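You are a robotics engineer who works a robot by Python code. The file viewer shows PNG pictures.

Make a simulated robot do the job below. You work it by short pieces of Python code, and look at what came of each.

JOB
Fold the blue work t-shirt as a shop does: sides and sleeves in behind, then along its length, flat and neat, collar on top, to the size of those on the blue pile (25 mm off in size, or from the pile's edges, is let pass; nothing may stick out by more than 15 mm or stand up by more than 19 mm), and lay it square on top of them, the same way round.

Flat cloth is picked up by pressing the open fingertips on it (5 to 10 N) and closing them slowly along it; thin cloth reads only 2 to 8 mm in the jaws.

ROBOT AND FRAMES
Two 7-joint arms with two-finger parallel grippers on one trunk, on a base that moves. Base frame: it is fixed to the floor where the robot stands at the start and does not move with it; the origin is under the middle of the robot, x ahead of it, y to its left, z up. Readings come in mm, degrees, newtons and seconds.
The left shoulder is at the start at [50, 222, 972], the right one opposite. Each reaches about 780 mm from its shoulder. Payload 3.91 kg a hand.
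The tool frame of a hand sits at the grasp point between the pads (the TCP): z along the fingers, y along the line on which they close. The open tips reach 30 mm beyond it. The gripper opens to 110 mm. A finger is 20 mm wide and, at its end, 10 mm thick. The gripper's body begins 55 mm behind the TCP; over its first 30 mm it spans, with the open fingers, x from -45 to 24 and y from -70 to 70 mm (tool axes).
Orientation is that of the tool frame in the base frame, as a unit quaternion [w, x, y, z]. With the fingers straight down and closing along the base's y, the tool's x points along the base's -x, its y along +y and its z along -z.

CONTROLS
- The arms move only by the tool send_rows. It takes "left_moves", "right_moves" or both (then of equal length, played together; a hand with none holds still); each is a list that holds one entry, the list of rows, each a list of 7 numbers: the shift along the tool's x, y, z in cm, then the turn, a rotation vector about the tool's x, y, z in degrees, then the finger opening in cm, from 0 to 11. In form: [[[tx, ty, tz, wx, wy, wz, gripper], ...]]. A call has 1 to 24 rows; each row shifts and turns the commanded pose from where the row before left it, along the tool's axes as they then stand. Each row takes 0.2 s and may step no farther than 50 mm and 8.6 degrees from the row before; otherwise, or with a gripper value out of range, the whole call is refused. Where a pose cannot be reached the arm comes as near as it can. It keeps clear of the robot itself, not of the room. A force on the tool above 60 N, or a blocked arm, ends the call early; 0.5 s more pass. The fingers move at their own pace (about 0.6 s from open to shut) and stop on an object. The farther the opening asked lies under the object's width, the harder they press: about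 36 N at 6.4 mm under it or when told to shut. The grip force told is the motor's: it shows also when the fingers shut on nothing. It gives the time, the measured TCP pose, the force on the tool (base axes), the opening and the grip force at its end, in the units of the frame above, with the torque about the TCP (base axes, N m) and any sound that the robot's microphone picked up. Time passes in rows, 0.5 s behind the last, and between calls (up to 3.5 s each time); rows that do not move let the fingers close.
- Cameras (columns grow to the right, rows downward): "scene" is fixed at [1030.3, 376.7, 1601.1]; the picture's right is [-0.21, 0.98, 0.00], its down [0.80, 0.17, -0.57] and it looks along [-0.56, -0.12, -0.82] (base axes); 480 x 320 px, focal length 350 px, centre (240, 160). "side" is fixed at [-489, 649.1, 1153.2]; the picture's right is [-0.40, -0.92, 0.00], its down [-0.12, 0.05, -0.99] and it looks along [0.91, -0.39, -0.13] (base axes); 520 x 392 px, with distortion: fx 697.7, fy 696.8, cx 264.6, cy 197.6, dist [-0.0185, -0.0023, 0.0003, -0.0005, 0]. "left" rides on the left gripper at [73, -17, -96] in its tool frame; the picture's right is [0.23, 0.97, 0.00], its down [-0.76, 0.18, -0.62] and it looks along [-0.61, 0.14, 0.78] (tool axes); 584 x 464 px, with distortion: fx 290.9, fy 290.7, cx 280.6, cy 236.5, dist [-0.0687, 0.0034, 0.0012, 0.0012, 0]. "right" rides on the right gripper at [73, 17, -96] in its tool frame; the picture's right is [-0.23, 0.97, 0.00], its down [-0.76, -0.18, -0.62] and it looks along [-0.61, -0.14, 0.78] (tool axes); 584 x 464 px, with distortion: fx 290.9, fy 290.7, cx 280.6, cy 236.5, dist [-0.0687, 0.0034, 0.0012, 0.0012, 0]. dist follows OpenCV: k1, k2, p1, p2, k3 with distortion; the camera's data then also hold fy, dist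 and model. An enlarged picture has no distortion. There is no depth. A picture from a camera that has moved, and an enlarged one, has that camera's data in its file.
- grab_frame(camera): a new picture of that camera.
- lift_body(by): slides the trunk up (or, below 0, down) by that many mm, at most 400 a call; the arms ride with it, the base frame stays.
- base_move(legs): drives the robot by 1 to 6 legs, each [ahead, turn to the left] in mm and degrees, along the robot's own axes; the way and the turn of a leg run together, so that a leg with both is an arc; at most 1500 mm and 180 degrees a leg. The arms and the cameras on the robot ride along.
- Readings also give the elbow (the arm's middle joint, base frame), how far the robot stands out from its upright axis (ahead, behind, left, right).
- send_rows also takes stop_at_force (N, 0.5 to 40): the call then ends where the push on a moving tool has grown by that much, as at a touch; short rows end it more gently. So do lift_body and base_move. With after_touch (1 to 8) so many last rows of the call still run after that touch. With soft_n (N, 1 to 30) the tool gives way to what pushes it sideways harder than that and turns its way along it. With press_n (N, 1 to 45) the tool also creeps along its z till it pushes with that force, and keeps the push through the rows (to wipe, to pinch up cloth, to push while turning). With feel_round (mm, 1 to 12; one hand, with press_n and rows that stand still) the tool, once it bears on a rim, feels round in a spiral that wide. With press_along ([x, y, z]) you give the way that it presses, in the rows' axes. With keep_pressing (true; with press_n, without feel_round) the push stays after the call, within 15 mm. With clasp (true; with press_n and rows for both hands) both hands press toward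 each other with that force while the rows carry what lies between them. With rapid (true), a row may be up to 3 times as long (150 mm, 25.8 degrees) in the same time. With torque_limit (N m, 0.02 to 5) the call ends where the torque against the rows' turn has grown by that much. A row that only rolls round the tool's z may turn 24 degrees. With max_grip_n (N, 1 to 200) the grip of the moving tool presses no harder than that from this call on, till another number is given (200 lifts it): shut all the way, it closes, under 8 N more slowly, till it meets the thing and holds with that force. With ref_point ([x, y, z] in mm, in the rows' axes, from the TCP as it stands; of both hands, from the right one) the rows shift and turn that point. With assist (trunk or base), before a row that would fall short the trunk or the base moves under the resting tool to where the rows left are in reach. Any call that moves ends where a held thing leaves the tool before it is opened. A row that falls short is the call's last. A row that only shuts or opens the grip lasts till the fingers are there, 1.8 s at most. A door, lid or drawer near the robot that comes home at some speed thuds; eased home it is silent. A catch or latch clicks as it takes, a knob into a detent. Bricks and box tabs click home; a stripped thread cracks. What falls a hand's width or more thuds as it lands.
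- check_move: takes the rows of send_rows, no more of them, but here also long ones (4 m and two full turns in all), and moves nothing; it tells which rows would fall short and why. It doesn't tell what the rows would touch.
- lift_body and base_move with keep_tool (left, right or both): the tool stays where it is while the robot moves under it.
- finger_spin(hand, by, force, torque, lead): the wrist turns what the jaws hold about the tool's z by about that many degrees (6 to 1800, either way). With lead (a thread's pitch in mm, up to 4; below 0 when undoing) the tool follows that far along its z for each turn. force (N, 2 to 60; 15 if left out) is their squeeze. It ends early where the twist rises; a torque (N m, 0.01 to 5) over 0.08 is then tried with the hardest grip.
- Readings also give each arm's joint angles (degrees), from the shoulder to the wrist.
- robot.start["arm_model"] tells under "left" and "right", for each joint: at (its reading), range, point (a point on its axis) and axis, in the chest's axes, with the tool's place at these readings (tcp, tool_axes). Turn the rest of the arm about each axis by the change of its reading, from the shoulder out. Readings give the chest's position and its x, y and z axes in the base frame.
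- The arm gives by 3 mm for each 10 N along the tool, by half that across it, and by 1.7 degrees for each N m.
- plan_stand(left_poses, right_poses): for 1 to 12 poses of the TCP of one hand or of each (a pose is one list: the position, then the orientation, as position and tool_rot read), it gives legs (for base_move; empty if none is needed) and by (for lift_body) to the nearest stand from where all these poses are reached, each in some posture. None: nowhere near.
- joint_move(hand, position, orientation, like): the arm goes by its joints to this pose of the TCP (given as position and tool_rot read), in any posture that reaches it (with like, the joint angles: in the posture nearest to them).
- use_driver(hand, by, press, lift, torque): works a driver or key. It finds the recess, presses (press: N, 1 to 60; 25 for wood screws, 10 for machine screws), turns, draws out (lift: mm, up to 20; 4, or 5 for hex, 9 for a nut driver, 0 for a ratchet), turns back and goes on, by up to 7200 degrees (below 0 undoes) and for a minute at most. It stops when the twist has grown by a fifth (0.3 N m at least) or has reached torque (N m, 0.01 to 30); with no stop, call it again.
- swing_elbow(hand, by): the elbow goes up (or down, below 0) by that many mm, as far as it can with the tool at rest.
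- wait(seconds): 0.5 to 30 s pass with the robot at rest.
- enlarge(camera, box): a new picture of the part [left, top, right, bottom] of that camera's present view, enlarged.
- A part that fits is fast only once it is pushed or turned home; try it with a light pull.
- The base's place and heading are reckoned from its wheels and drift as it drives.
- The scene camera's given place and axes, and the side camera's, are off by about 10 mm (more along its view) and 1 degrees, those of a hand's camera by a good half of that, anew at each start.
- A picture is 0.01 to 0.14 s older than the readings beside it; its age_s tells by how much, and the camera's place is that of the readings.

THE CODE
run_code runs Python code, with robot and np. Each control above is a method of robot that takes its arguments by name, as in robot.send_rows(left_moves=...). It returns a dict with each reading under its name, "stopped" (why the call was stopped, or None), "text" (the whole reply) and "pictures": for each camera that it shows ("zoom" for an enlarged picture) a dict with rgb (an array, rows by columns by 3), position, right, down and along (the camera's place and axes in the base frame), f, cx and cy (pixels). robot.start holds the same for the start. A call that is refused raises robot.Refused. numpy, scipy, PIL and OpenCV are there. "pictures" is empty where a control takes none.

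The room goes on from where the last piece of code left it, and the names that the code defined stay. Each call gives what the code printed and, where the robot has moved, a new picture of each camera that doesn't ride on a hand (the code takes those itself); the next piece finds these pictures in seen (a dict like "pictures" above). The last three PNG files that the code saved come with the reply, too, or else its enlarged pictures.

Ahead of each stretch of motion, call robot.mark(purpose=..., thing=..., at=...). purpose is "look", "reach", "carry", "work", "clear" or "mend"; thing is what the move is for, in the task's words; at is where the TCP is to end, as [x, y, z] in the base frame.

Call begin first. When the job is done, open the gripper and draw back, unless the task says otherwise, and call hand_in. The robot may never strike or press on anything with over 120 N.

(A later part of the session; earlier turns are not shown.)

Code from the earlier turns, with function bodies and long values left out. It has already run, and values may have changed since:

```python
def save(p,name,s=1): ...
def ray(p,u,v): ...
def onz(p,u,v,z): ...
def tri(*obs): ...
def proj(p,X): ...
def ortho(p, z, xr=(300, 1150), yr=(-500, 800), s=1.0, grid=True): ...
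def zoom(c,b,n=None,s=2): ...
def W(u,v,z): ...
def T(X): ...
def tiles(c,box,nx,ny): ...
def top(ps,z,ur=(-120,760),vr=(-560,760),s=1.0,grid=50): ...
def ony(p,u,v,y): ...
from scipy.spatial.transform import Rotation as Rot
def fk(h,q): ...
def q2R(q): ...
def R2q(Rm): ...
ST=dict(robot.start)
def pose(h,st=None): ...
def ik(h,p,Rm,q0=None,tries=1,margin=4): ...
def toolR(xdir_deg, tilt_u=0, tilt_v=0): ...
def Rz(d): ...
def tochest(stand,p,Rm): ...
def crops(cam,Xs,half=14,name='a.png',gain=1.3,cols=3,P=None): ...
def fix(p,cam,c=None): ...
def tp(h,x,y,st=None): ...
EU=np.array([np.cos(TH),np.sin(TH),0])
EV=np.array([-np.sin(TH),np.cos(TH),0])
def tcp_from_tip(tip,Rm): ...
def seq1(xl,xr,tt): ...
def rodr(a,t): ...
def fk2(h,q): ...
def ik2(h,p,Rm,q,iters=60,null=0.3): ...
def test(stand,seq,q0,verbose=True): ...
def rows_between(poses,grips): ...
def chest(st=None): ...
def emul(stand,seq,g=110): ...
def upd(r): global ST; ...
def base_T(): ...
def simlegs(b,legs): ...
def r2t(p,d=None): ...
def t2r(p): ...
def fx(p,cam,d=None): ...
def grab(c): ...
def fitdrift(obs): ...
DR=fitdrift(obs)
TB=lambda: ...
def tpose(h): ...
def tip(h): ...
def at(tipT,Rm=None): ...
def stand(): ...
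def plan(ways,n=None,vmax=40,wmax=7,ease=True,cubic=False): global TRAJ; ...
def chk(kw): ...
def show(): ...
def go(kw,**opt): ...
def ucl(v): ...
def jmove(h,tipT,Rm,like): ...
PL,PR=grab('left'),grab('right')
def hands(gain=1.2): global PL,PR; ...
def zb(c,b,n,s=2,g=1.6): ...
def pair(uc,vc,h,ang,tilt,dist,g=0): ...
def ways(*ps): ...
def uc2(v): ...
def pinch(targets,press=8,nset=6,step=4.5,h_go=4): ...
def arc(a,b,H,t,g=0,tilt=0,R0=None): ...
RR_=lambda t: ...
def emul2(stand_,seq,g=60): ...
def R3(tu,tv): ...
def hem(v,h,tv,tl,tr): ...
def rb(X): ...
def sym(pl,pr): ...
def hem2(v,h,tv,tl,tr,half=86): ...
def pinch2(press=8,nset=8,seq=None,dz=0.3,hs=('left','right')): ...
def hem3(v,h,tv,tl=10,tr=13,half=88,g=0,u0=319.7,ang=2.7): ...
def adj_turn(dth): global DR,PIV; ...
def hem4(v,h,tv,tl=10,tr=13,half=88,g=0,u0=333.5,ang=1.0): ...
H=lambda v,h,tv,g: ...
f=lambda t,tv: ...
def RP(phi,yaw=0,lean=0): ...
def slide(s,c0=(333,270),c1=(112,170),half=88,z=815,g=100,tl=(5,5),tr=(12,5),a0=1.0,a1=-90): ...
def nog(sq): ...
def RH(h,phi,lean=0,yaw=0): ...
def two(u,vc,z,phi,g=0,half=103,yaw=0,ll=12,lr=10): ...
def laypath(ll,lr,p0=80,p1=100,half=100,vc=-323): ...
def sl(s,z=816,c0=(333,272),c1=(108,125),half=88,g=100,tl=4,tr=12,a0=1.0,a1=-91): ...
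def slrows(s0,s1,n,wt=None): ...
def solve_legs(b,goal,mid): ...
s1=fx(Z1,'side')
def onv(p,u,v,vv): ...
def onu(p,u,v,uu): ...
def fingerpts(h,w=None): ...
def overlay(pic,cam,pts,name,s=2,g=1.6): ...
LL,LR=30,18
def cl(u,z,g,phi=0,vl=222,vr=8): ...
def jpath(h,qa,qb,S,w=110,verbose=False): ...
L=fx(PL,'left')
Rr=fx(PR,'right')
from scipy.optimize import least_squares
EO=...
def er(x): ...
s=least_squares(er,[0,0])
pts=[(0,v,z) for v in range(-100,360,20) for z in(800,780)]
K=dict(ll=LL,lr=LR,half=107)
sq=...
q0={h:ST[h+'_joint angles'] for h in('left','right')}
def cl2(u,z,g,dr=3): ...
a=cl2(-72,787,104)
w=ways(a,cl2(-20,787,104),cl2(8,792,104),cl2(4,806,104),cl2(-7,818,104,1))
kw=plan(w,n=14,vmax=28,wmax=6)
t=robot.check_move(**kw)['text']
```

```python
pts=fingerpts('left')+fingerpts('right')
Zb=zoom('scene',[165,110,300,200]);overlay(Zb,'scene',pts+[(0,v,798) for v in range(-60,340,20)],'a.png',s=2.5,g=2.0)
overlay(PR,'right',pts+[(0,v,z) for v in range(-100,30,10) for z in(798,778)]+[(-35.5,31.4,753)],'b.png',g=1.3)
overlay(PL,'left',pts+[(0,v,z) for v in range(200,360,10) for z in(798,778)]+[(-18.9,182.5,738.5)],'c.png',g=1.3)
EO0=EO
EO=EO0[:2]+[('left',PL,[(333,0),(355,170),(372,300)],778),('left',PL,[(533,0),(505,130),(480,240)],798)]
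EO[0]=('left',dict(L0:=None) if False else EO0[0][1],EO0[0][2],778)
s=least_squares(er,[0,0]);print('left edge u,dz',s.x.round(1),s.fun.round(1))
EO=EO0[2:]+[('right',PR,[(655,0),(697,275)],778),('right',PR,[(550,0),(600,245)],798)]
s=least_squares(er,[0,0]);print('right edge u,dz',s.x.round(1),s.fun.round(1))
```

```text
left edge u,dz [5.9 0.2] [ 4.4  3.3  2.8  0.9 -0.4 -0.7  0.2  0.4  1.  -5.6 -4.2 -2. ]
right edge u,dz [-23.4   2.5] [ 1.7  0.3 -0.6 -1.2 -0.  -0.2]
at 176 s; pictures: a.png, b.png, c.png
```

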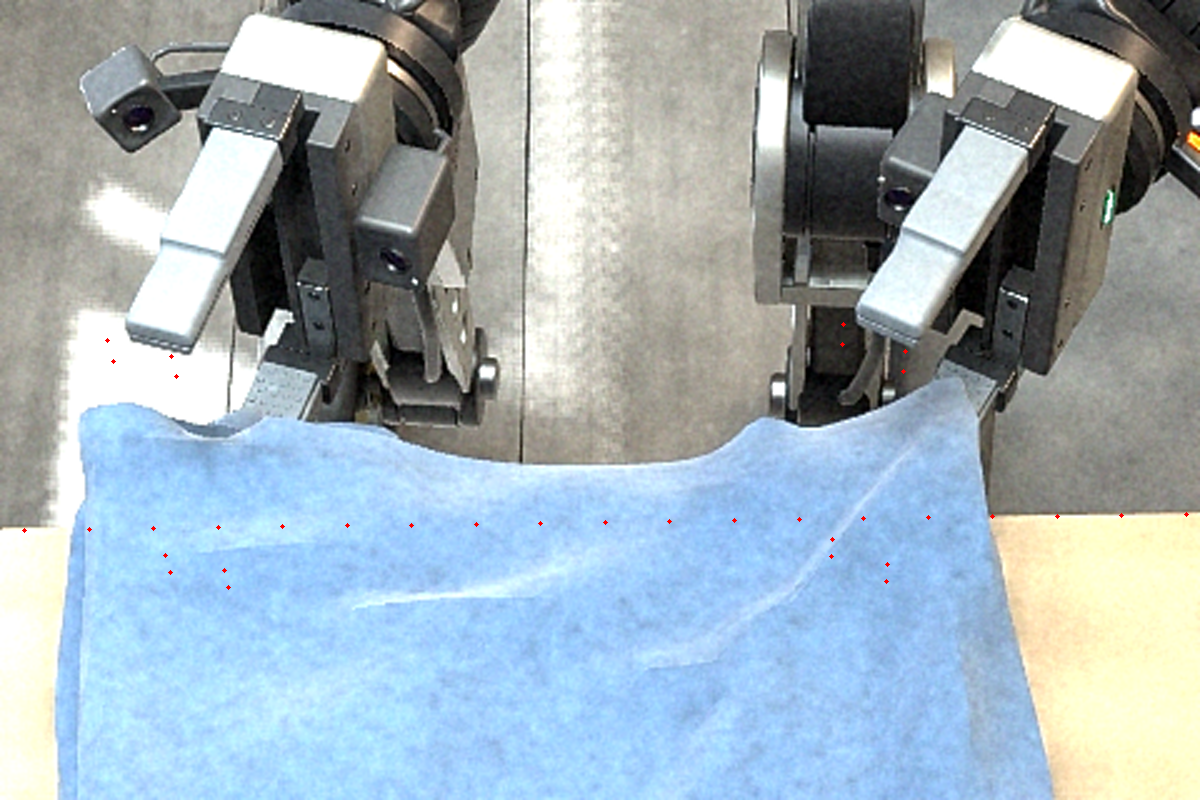

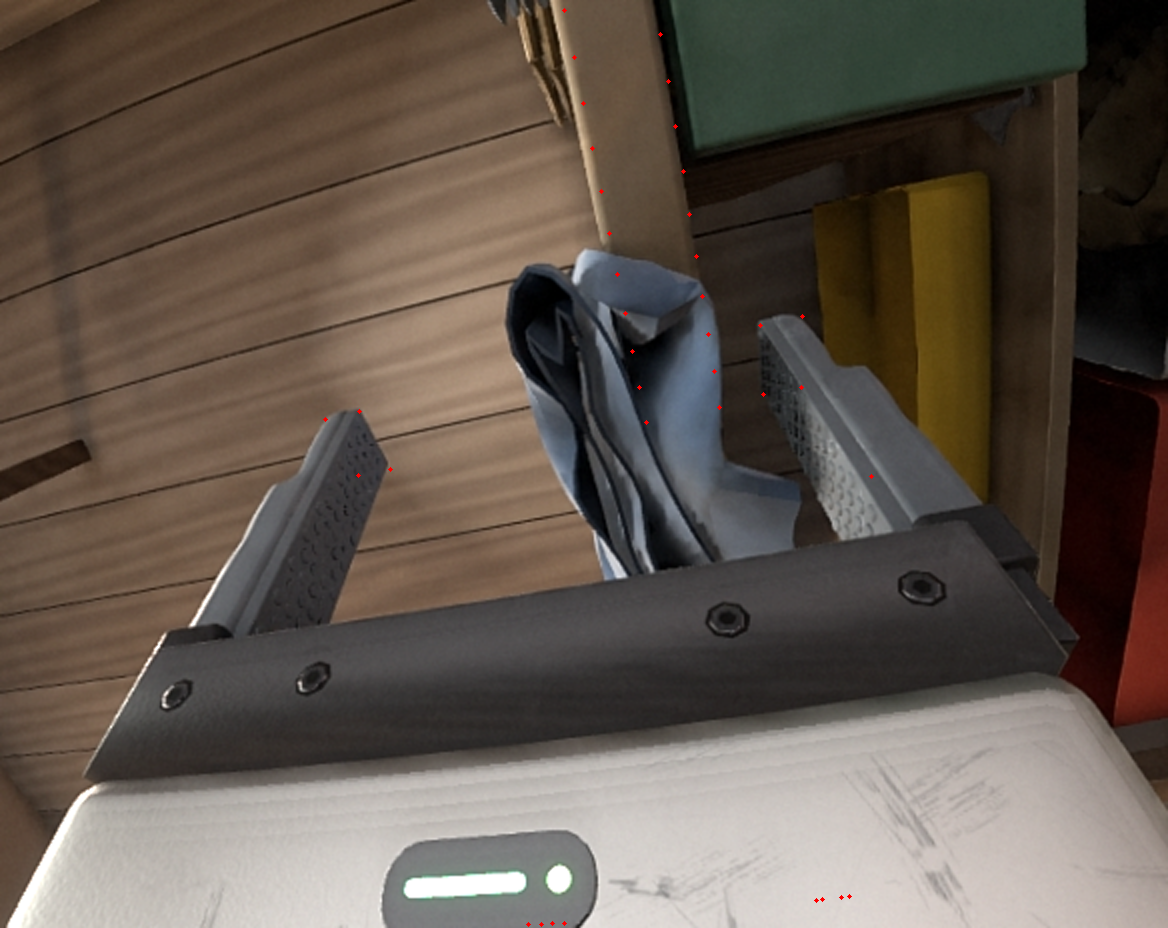

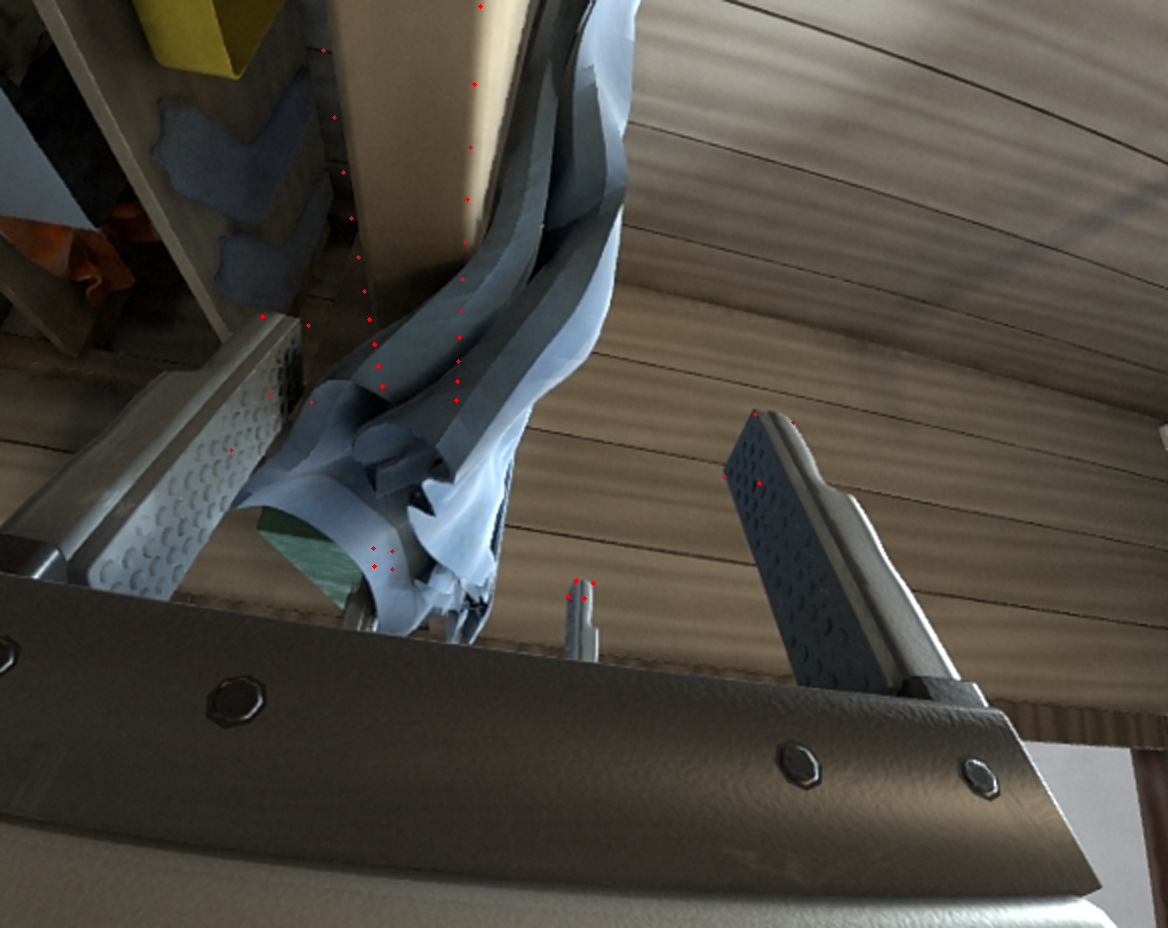

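```python
Zs=zoom('side',[295,250,355,295]);overlay(Zs,'side',pts,'a.png',s=2,g=1.3)
Zt=zoom('side',[180,275,240,320]);overlay(Zt,'side',pts,'b.png',s=2,g=1.3)
Zc=zoom('scene',[168,130,222,166]);overlay(Zc,'scene',pts,'c.png',s=2.5,g=1.6)
print(np.round(pts,1))
```

```text
[[-13.8 211.9 765.5]
 [ -3.8 229.2 765.5]
 [ -3.8 229.2 755.5]
 [-13.8 211.9 755.5]
 [-13.6 211.5 869.9]
 [ -3.6 228.8 869.9]
 [ -3.6 228.8 879.9]
 [-13.6 211.4 879.9]
 [ -4.1  17.1 871.6]
 [-10.3  -1.9 871.5]
 [-10.3  -2.  881.5]
 [ -4.1  17.  881.6]
 [ -4.1  17.6 767. ]
 [-10.2  -1.4 766.9]
 [-10.2  -1.3 756.9]
 [ -4.1  17.7 757. ]]
at 176 s; pictures: a.png, b.png, c.png
```

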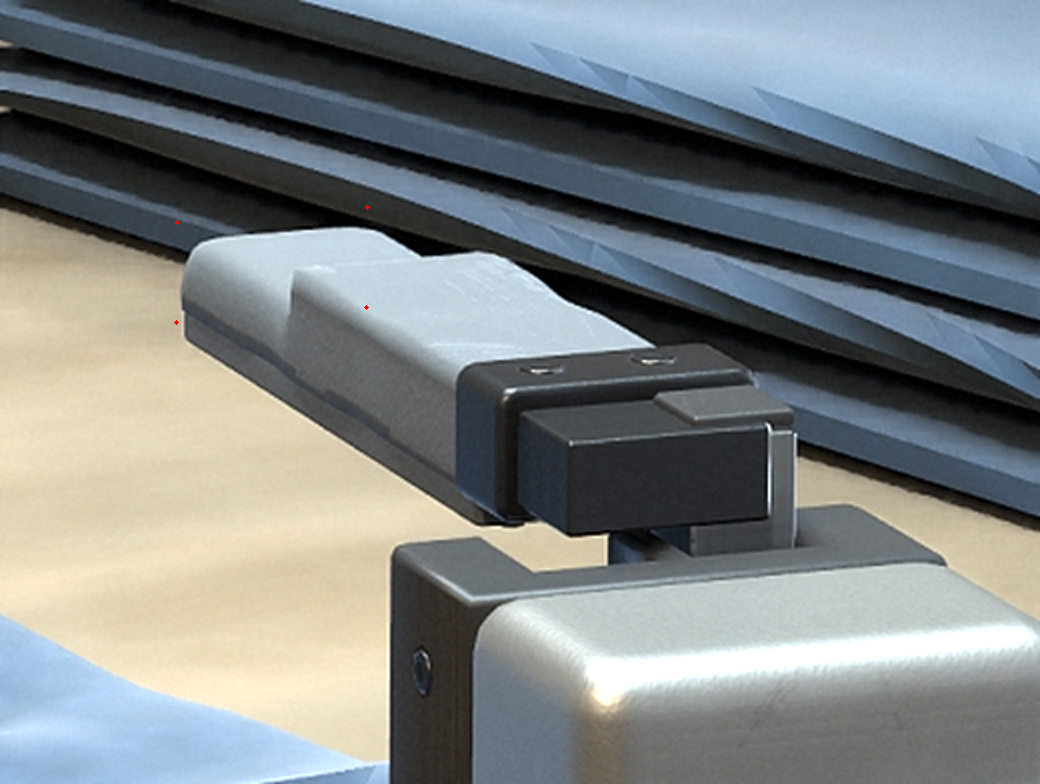

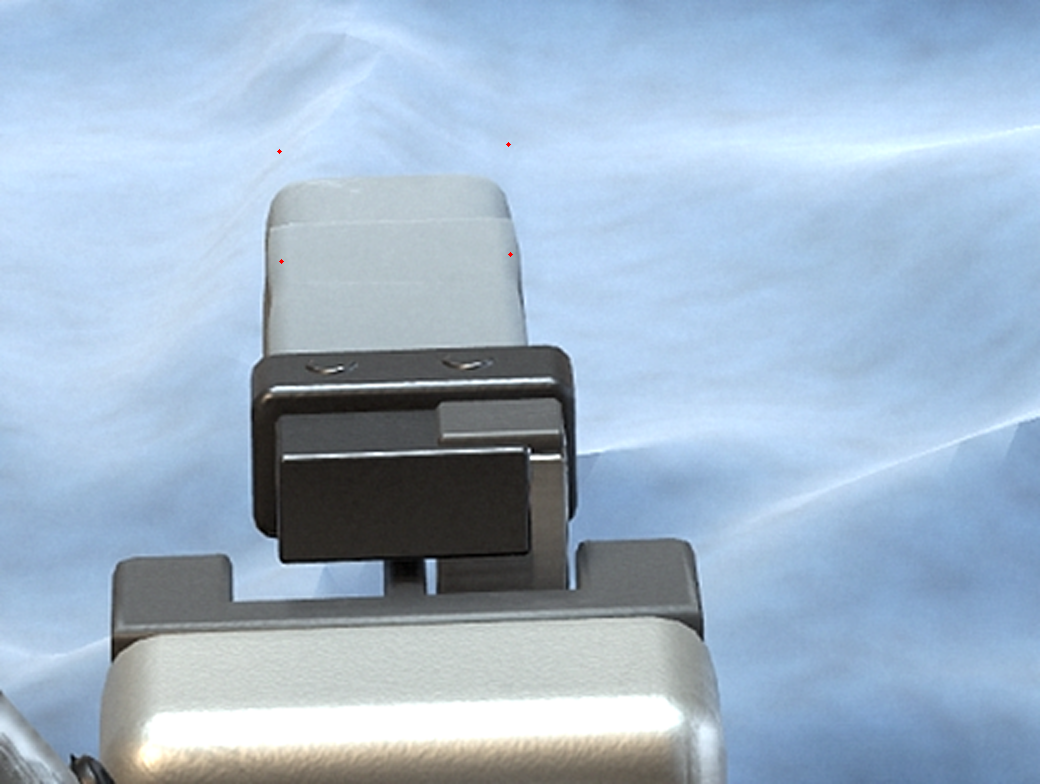

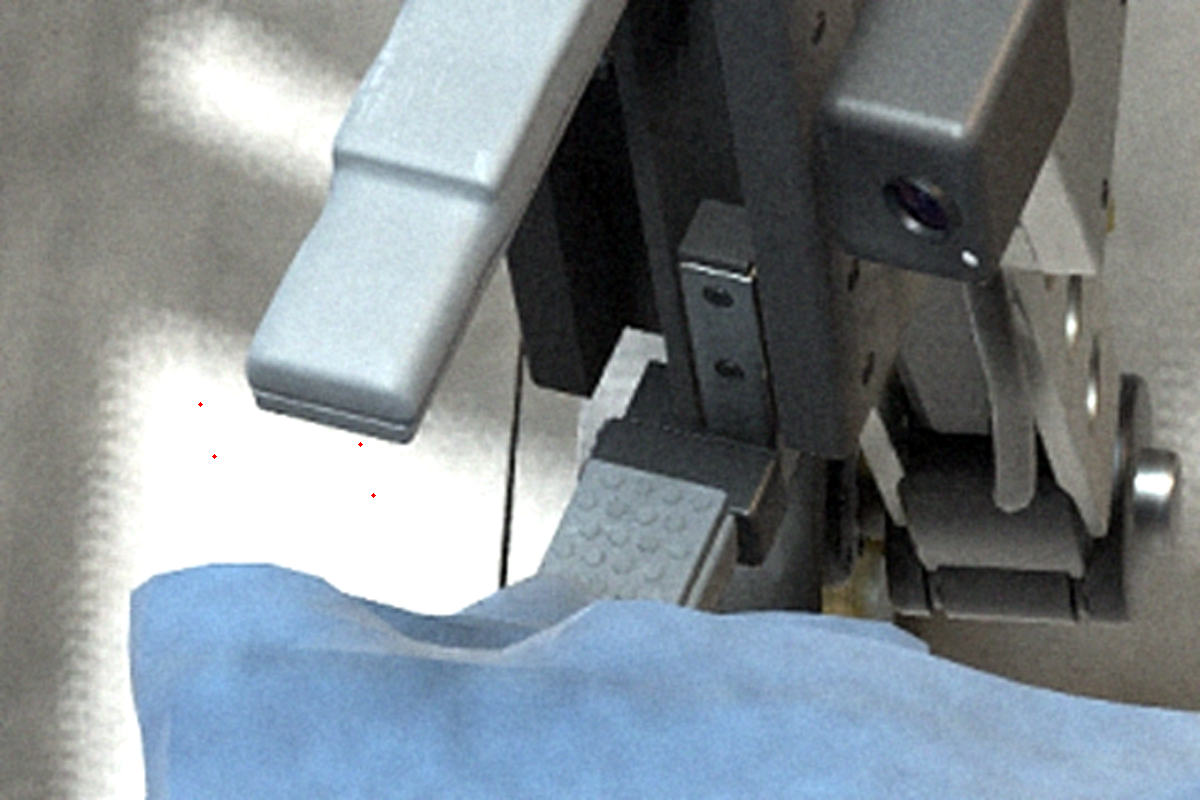

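```python
X,e=tri((fx(Zs,'side'),185/2,340/2),(fx(Zc,'scene'),410/2.5,443/2.5));print(T(X).round(1),e,'pred',pts[8].round(1),'diff',(T(X)-pts[8]).round(1))
print('left from scene',(T(onz(fx(Zb,'scene'),915/2.5,346/2.5,869.9))-pts[5]).round(1),(T(onz(fx(Zb,'scene'),858/2.5,325/2.5,869.9))-pts[4]).round(1))
print('right from scene',(T(onz(fx(Zc,'scene'),410/2.5,443/2.5,871.6))-pts[8]).round(1),(T(onz(fx(Zc,'scene'),256/2.5,406/2.5,871.6))-pts[9]).round(1))
```

```text
[-11.1  21.2 871.9] [0.2, 0.2] pred [ -4.1  17.1 871.6] diff [-7.   4.1  0.3]
left from scene [-8.7  4.2 -0. ] [-6.7  5.2  0. ]
right from scene [-7.4  3.9 -0. ] [-6.9  4.4  0.1]
at 176 s; pictures: none, as the robot has not moved
```

```python
DR[:2]+=-7*EU[:2]+4.3*EV[:2];show()
sch=[(-2,0,104,.2),(-5,0,92,.5),(-8,0,74,.8),(-9,0,56,1),(-5,0,40,1),(2,0,40,1),(6.5,-1,40,1),(6.5,-5,40,1),(6.5,-10,28,1),(6.5,-13.5,14,1),(6.5,-14,0,1),(6.5,-14,0,1),(6.5,-14,0,1)]
kw={}
for h in('left','right'):
    p0,R0=tpose(h);k=1 if h=='left' else 0.6;dv=-1.5 if h=='left' else -8;dz=(818-tip(h)[2])
    ps=[(p0,R0)]+[(p0+[du*(k if du<0 else 1),dv*s,z+dz*s],R0) for du,z,g,s in sch]
    kw[h+'_moves']=[rows_between(ps,[x[2] for x in sch])]
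robot.mark(purpose='reach',thing='both shoulders of the folded blue t-shirt',at=at((-9,223,804),RH('left',0,LL)))
go(kw)
hands(1.3)
Z1=zb('scene',[165,120,300,210],'c.png',2.4,1.8)
```

```text
left tip [-15.7 224.6 817.7] z-axis [ 0.87 -0.5  -0.  ] w 104.4 gf 0.0 F [-3.1  1.7 -0.8] q [49.8, 36.6, -115.9, 81.4, -74.3, -62.4, 57.5] elbow [-266.  507. 1043.]
right tip [-14.2  12.1 819.3] z-axis [ 0.95 -0.31 -0.  ] w 104.6 gf 0.0 F [3.2 1.2 2. ] q [24.9, 10.7, -74.2, 68.2, -67.1, -74.8, 23.1] elbow [-379. -130.  944.]
stand [-533.9  143.7   -5.1  238.3] t 176.2 stopped None
TEXT ["left joints allow a turn about the tool's z of: [240.0, -110.0]", "right joints allow a turn about the tool's z of: [140.0, -230.0]"]
left tip [ -9.3 222.5 804.3] z-axis [ 0.86 -0.5   0.  ] w 7.9 gf 14.8 F [-4.5  1.5  0.8] q [49.1, 33.6, -116.9, 75.8, -74.9, -63.2, 60.9] elbow [-263.  493. 1035.]
right tip [ -7.3   4.8 804.6] z-axis [ 0.95 -0.31  0.  ] w 7.9 gf 33.8 F [2.3 0.2 3.8] q [25.4, 9.4, -74.4, 62.5, -68.3, -73.3, 27.5] elbow [-375. -123.  945.]
stand [-534.1  143.7   -5.1  238.9] t 184.1 stopped None
at 184 s; pictures: scene, side, a.png, b.png, c.png
```

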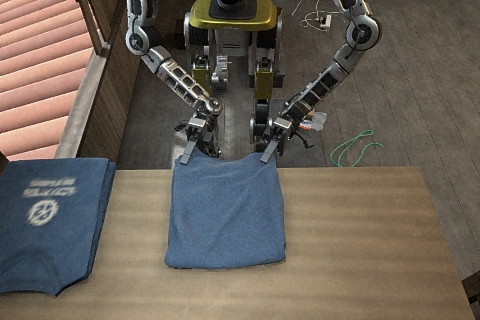

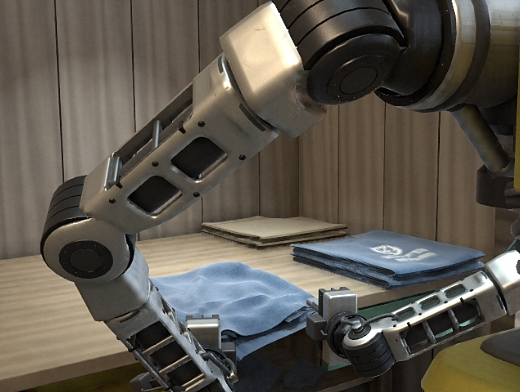

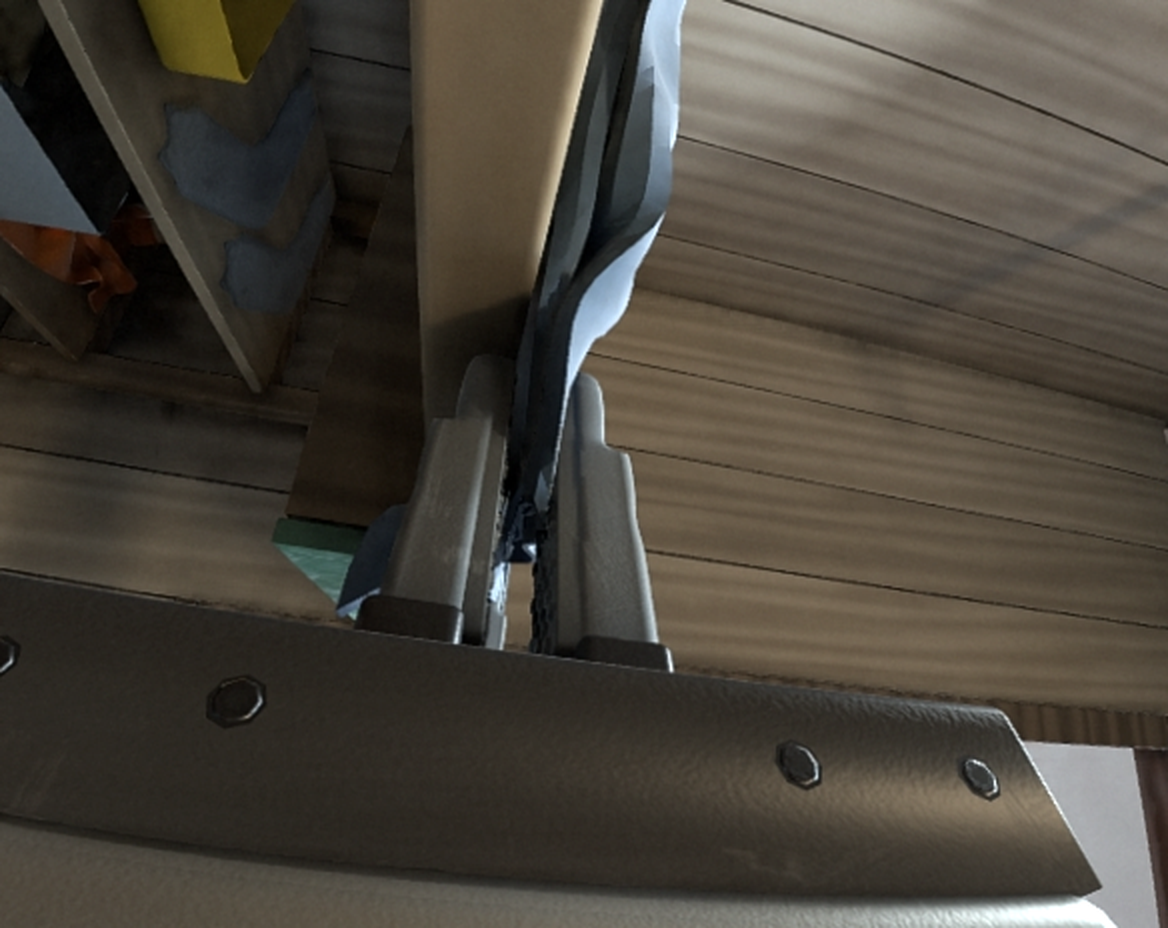

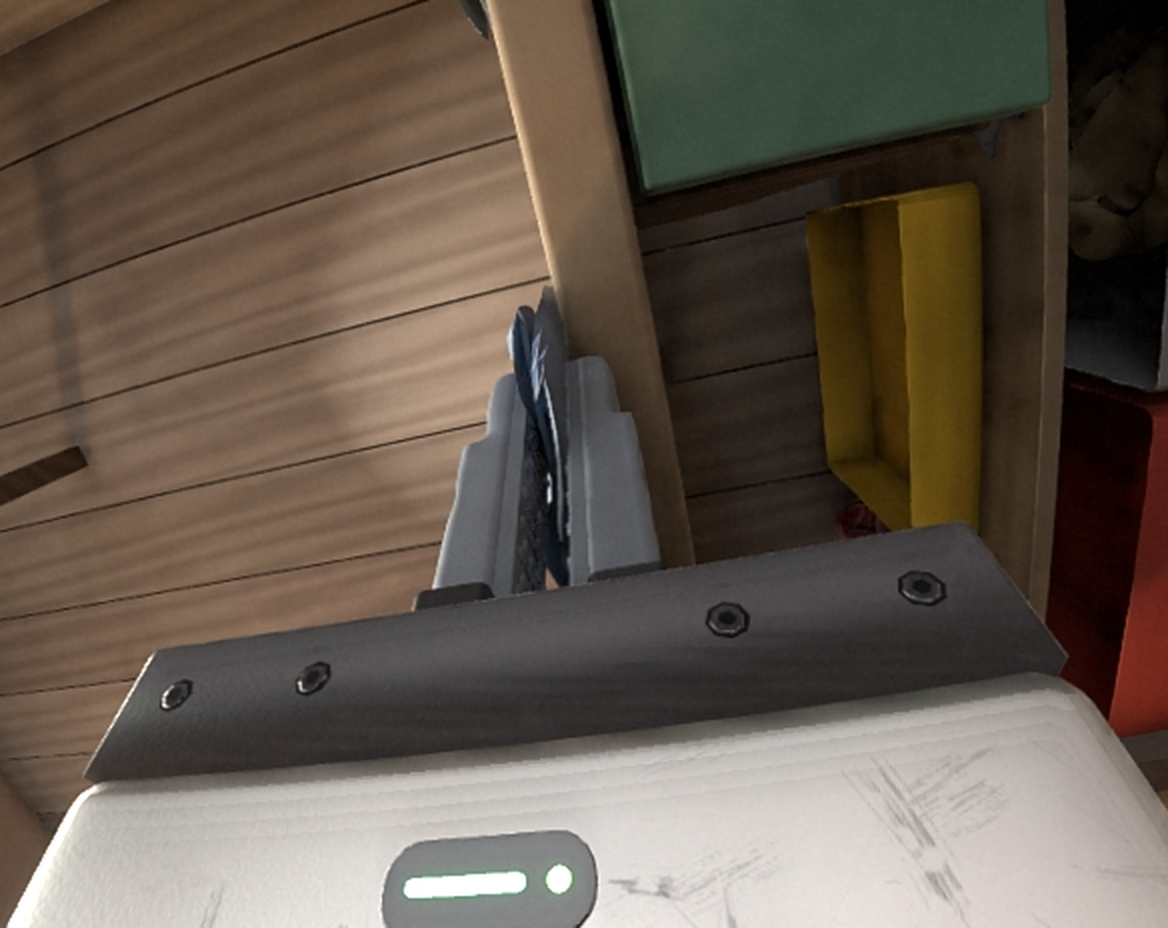

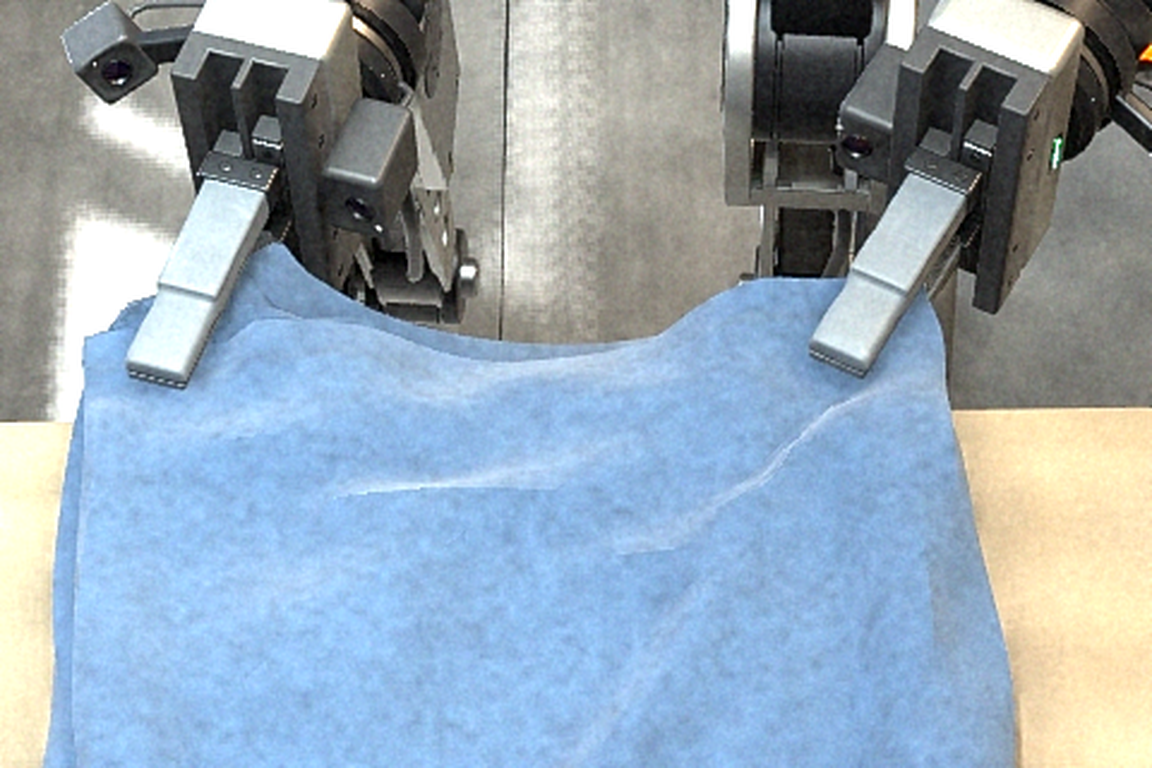

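```python
zb('left',[140,200,330,330],'a.png',1.6,2.0)
zb('side',[190,290,340,392],'b.png',2,1.6)
G0={h:(tip(h),tpose(h)[1]) for h in('left','right')}
C0=(G0['left'][0]+G0['right'][0])/2;d0=G0['left'][0]-G0['right'][0];HALF=np.linalg.norm(d0)/2;PS0=np.degrees(np.arctan2(-d0[0],d0[1]));print(C0,HALF,PS0)
def hold(u,v,z,phi,psi=0.5,g=0,ex=0):
    Q=Rz(psi)@Rot.from_euler('y',phi,degrees=True).as_matrix()@Rz(-PS0);c=np.array([u,v,z],float)
    return {h:(c+Rz(psi)[:,1]*s*(HALF+ex),Q@G0[h][1],g) for h,s in(('left',1),('right',-1))}
lift=[hold(-5,114,835,10),hold(8,112,900,33),hold(32,108,1000,55),hold(50,100,1090,65),hold(45,80,1150,68)]
print(emul2(stand(),nog(ways(*lift)),0))
def lay(p0=68,p1=110,v0=-330,v1=-324,psi=2):
    return [hold(u,v0+(v1-v0)*s,z,p0+(p1-p0)*s2,psi) for u,z,s,s2 in((-25,1165,0,0),(-10,1125,0,0),(45,1070,.2,.15),(110,1010,.45,.35),(185,935,.75,.7),(258,868,1,1))]
q0={h:ST[h+'_joint angles'] for h in('left','right')}
o,qa=test(stand(),nog(ways(*lift)),q0,False)
for S2,S3 in(((-330,70,-14,238.6),(-175,35,-10,238.6)),):
    l=lay()
    o,qb=test(S2,nog(ways(*l[:4])),{'left':[110,10,-95,100,85,-65,14],'right':[100,40,-90,100,75,-85,-54]})
    o,qc=test(S3,nog(ways(*l[3:])),qb)
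```

```text
[ -8.29357885 113.66462941 804.43612161] 108.86823280807974 0.5479067358773126
every row is in reach
left [ -29. -221. 1165.] err 0 [118  -7 -88  95  84 -70  30] elbow [   7  155 1351] sw 425
left [ -14. -221. 1125.] err 0 [113  -7 -91  97  78 -67  31] elbow [  20  154 1325] sw 419
left [  41. -220. 1070.] err 0 [102  -2 -94  91  76 -62  21] elbow [  47  172 1269] sw 440
left [ 106. -218. 1010.] err 0 [ 90   0 -92  75  81 -58   2] elbow [  56  181 1208] sw 488
right [ -21. -439. 1165.] err 0 [114  82 -86 115  80 -99 -73] elbow [-351 -454 1237] sw 349
right [  -6. -439. 1125.] err 0 [109  82 -89 116  77 -92 -70] elbow [-350 -455 1231] sw 345
right [  49. -438. 1070.] err 0 [102  70 -94 104  73 -88 -69] elbow [-285 -451 1235] sw 392
right [ 114. -436. 1010.] err 0 [ 95  52 -97  82  74 -85 -74] elbow [-199 -423 1227] sw 469
left [ 106. -218. 1010.] err 0 [ 91  -4 -93 105  67 -64  35] elbow [ 197  155 1217] sw 389
left [ 181. -217.  935.] err 0 [ 77   2 -92  84  82 -55   6] elbow [ 197  184 1145] sw 461
left [ 254. -215.  868.] err 0 [ 67  -7 -83  46  99 -63 -30] elbow [ 170  144 1098] sw 555
right [ 114. -436. 1010.] err 0 [ 96  86 -95 125  71 -93 -62] elbow [-177 -491 1213] sw 304
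right [ 189. -434.  935.] err 0 [  89   61 -101   97   74  -92  -66] elbow [ -50 -468 1203] sw 420
right [ 262. -433.  868.] err 0 [  80   34 -103   53   78  -92  -83] elbow [  59 -384 1161] sw 542
at 184 s; pictures: scene, side, a.png, b.png
```

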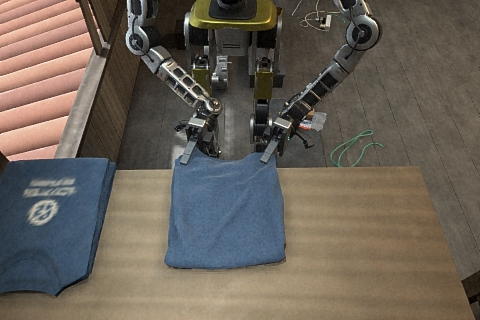

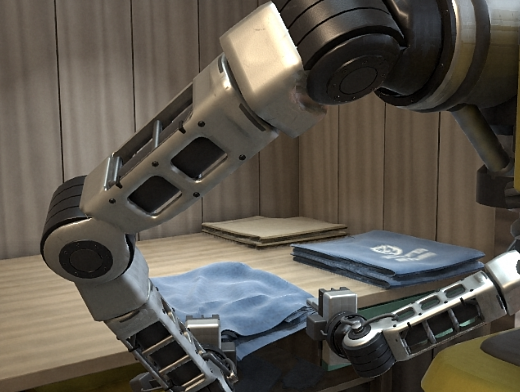

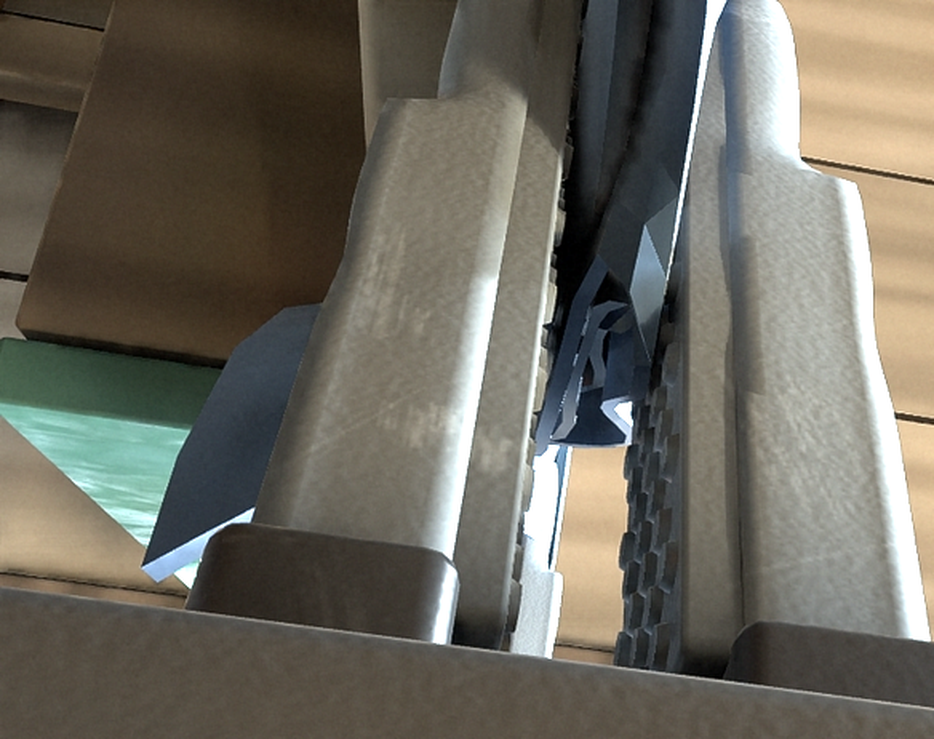

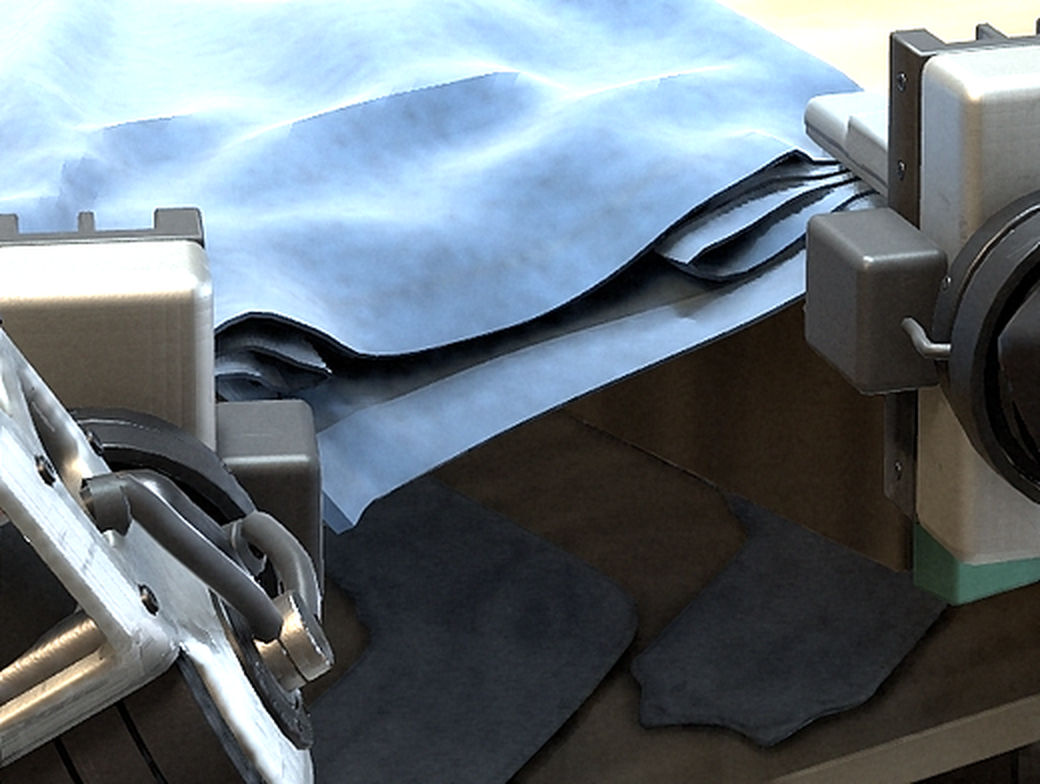

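```python
kw=plan(ways(*lift[:3]),n=13,cubic=True)
robot.mark(purpose='carry',thing='folded blue t-shirt',at=at(hold(258,-324,868,110,2)['left'][0],hold(258,-324,868,110,2)['left'][1]))
go(kw)
hands(1.4)
zb('scene',[140,30,330,290],'c.png',2,1.8)
```

```text
left rows 13 max step 26 mm 4.8 deg
right rows 13 max step 26 mm 4.8 deg
TEXT ["left joints allow a turn about the tool's z of: [170.0, -200.0]", "right joints allow a turn about the tool's z of: [140.0, -160.0]"]
left tip [  31.6  217.  1000.3] z-axis [ 0.5  -0.5  -0.71] w 7.7 gf 15.3 F [-3.5  0.6 -1.4] q [122.3, 34.5, -146.4, 104.4, 66.6, -8.8, -3.0] elbow [-230.  500. 1331.]
right tip [  33.8   -0.  1000. ] z-axis [ 0.55 -0.32 -0.78] w 7.9 gf 33.0 F [ 1.7 -0.8  0. ] q [52.4, 5.7, -45.9, 89.0, 4.2, -107.0, -50.9] elbow [-262. -119. 1040.]
stand [-533.7  143.8   -5.1  238.7] t 187.2 stopped None
at 189 s; pictures: scene, side, a.png, b.png, c.png
```

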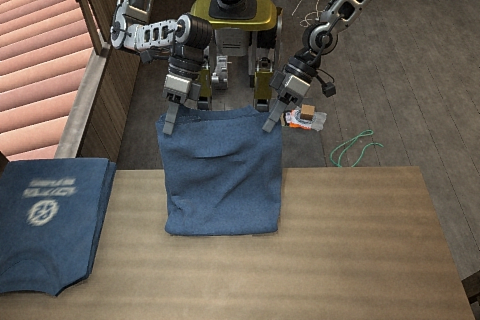

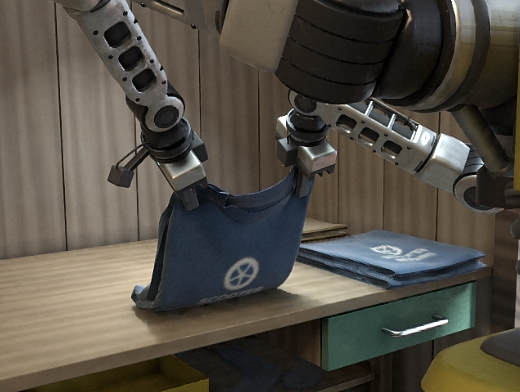

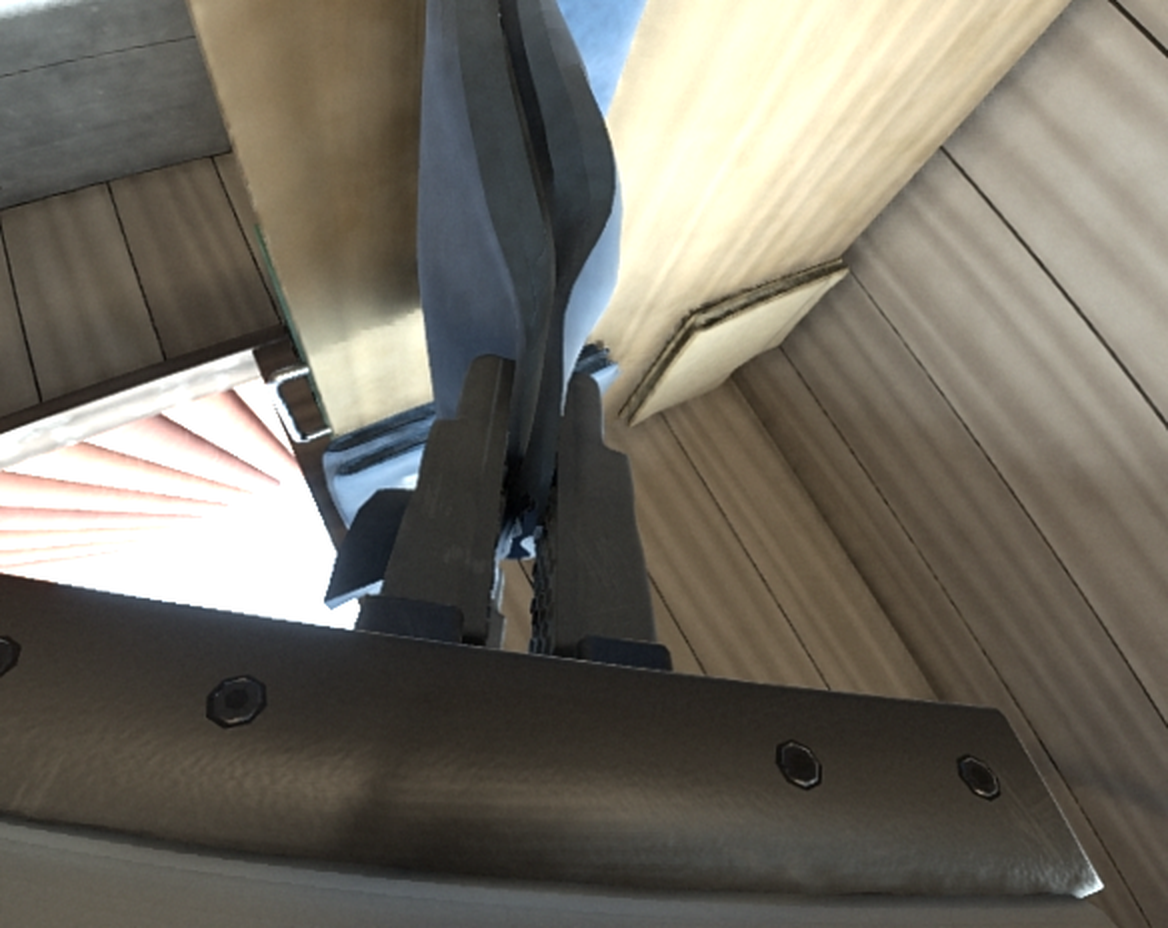

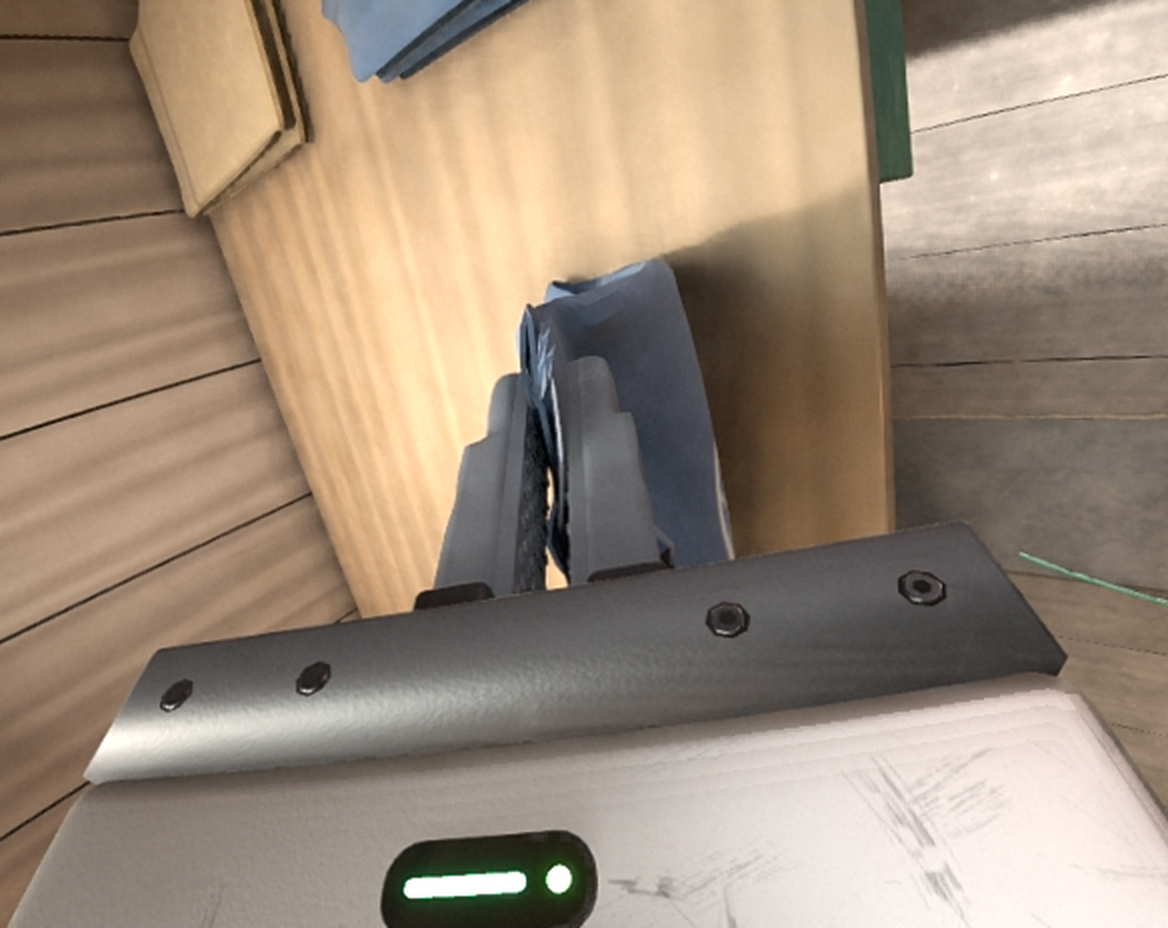

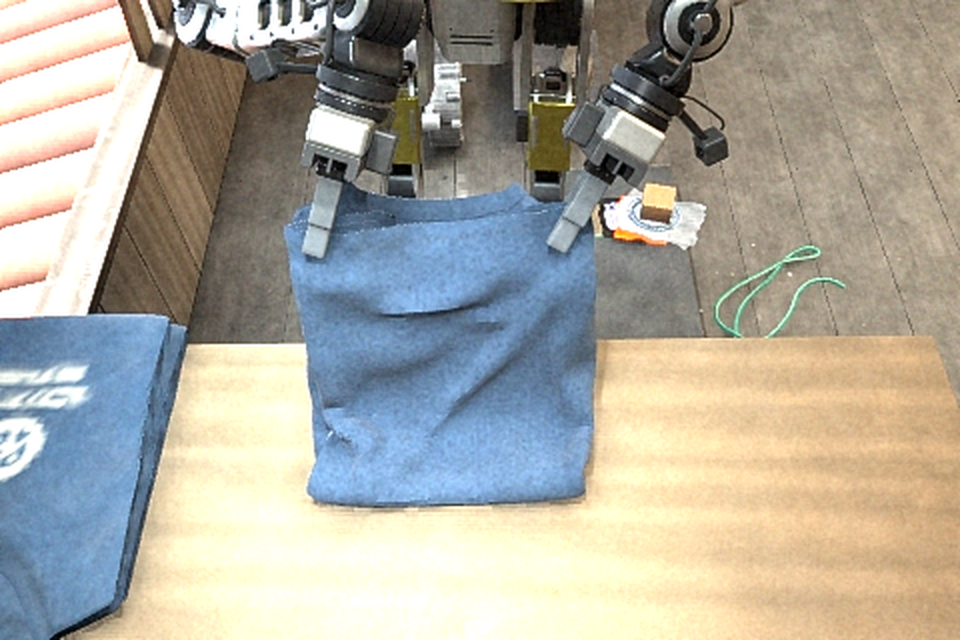

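```python
def emul3(items,g=0):
    c,A=chest();kw={}
    for h in('left','right'):
        ps=[pose(h)]
        for S,w in items:
            p,Rc=tochest(S,tcp_from_tip(w[h][0],w[h][1]),w[h][1]);ps.append((c+A@p,A@Rc))
        kw[h+'_moves']=[rows_between(ps,[g]*len(items))]
    try: return robot.check_move(**kw)['text']
    except robot.Refused as e: return 'REFUSED '+str(e)
S1=stand()
for S2,S3,p0,p1 in(((-330,80,-14,238.6),(-175,45,-10,238.6),65,110),((-330,80,-14,238.6),(-175,45,-10,238.6),65,120),((-340,90,-18,238.6),(-180,45,-14,238.6),65,110),((-340,90,-18,238.6),(-170,40,-12,238.6),65,120),((-300,70,-16,238.6),(-175,35,-16,238.6),65,110),((-300,70,-12,238.6),(-170,42,-12,238.6),65,115)):
    l=lay(p0,p1)
    it=[(S1,hold(50,100,1090,62)),(S1,hold(35,70,1155,65))]+[(S2,w) for w in l[:4]]+[(S3,w) for w in l[3:]]+[(S3,hold(300,-320,910,p1-10,2))]
    print(S2,S3,p0,p1,emul3(it))
```

```text
(-330, 80, -14, 238.6) (-175, 45, -10, 238.6) 65 110 every row is in reach
(-330, 80, -14, 238.6) (-175, 45, -10, 238.6) 65 120 every row is in reach
(-340, 90, -18, 238.6) (-180, 45, -14, 238.6) 65 110 every row is in reach
(-340, 90, -18, 238.6) (-170, 40, -12, 238.6) 65 120 every row is in reach
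(-300, 70, -16, 238.6) (-175, 35, -16, 238.6) 65 110 every row is in reach
(-300, 70, -12, 238.6) (-170, 42, -12, 238.6) 65 115 every row is in reach
at 190 s; pictures: scene, side
```

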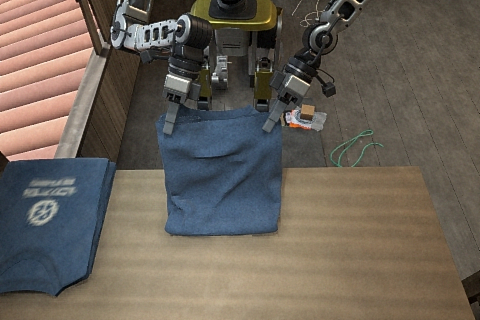

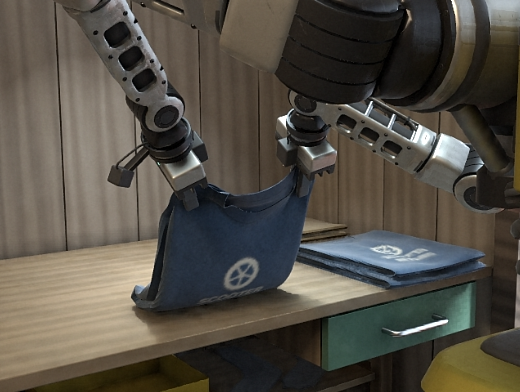

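```python
Zw=zb('scene',[0,0,180,180],'a.png',2.6,1.5);sw=fx(Zw,'scene')
Zx=zb('side',[400,0,520,392],'b.png',2,1.6)
for S,p0,p1 in(((-200,60,-14,238.6),70,105),((-215,60,-14,238.6),70,100),((-230,60,-14,238.6),70,95),((-200,70,-18,238.6),70,105),((-185,70,-16,238.6),75,110),((-185,70,-16,238.6),65,110)):
    l=lay(p0,p1)
    it=[(S1,hold(50,100,1090,62)),(S1,hold(35,70,1155,65)),((-330,80,-14,238.6),l[0])]+[(S,w) for w in l]+[(S,hold(300,-320,910,p1-10,2))]
    print(S,p0,p1,emul3(it))
```

```text
(-200, 60, -14, 238.6) 70 105 every row is in reach
(-215, 60, -14, 238.6) 70 100 every row is in reach
(-230, 60, -14, 238.6) 70 95 every row is in reach
(-200, 70, -18, 238.6) 70 105 every row is in reach
(-185, 70, -16, 238.6) 75 110 every row is in reach
(-185, 70, -16, 238.6) 65 110 left hand would fall short: row 4, 5 (row 4: the arm would meet the robot's body; short by 10.0 mm and 0.0 degrees; the last pose is in reach with the trunk moved by -250.0 mm; with assist the robot looks for a place from which the rows are in reach)
at 190 s; pictures: scene, side, a.png, b.png
```

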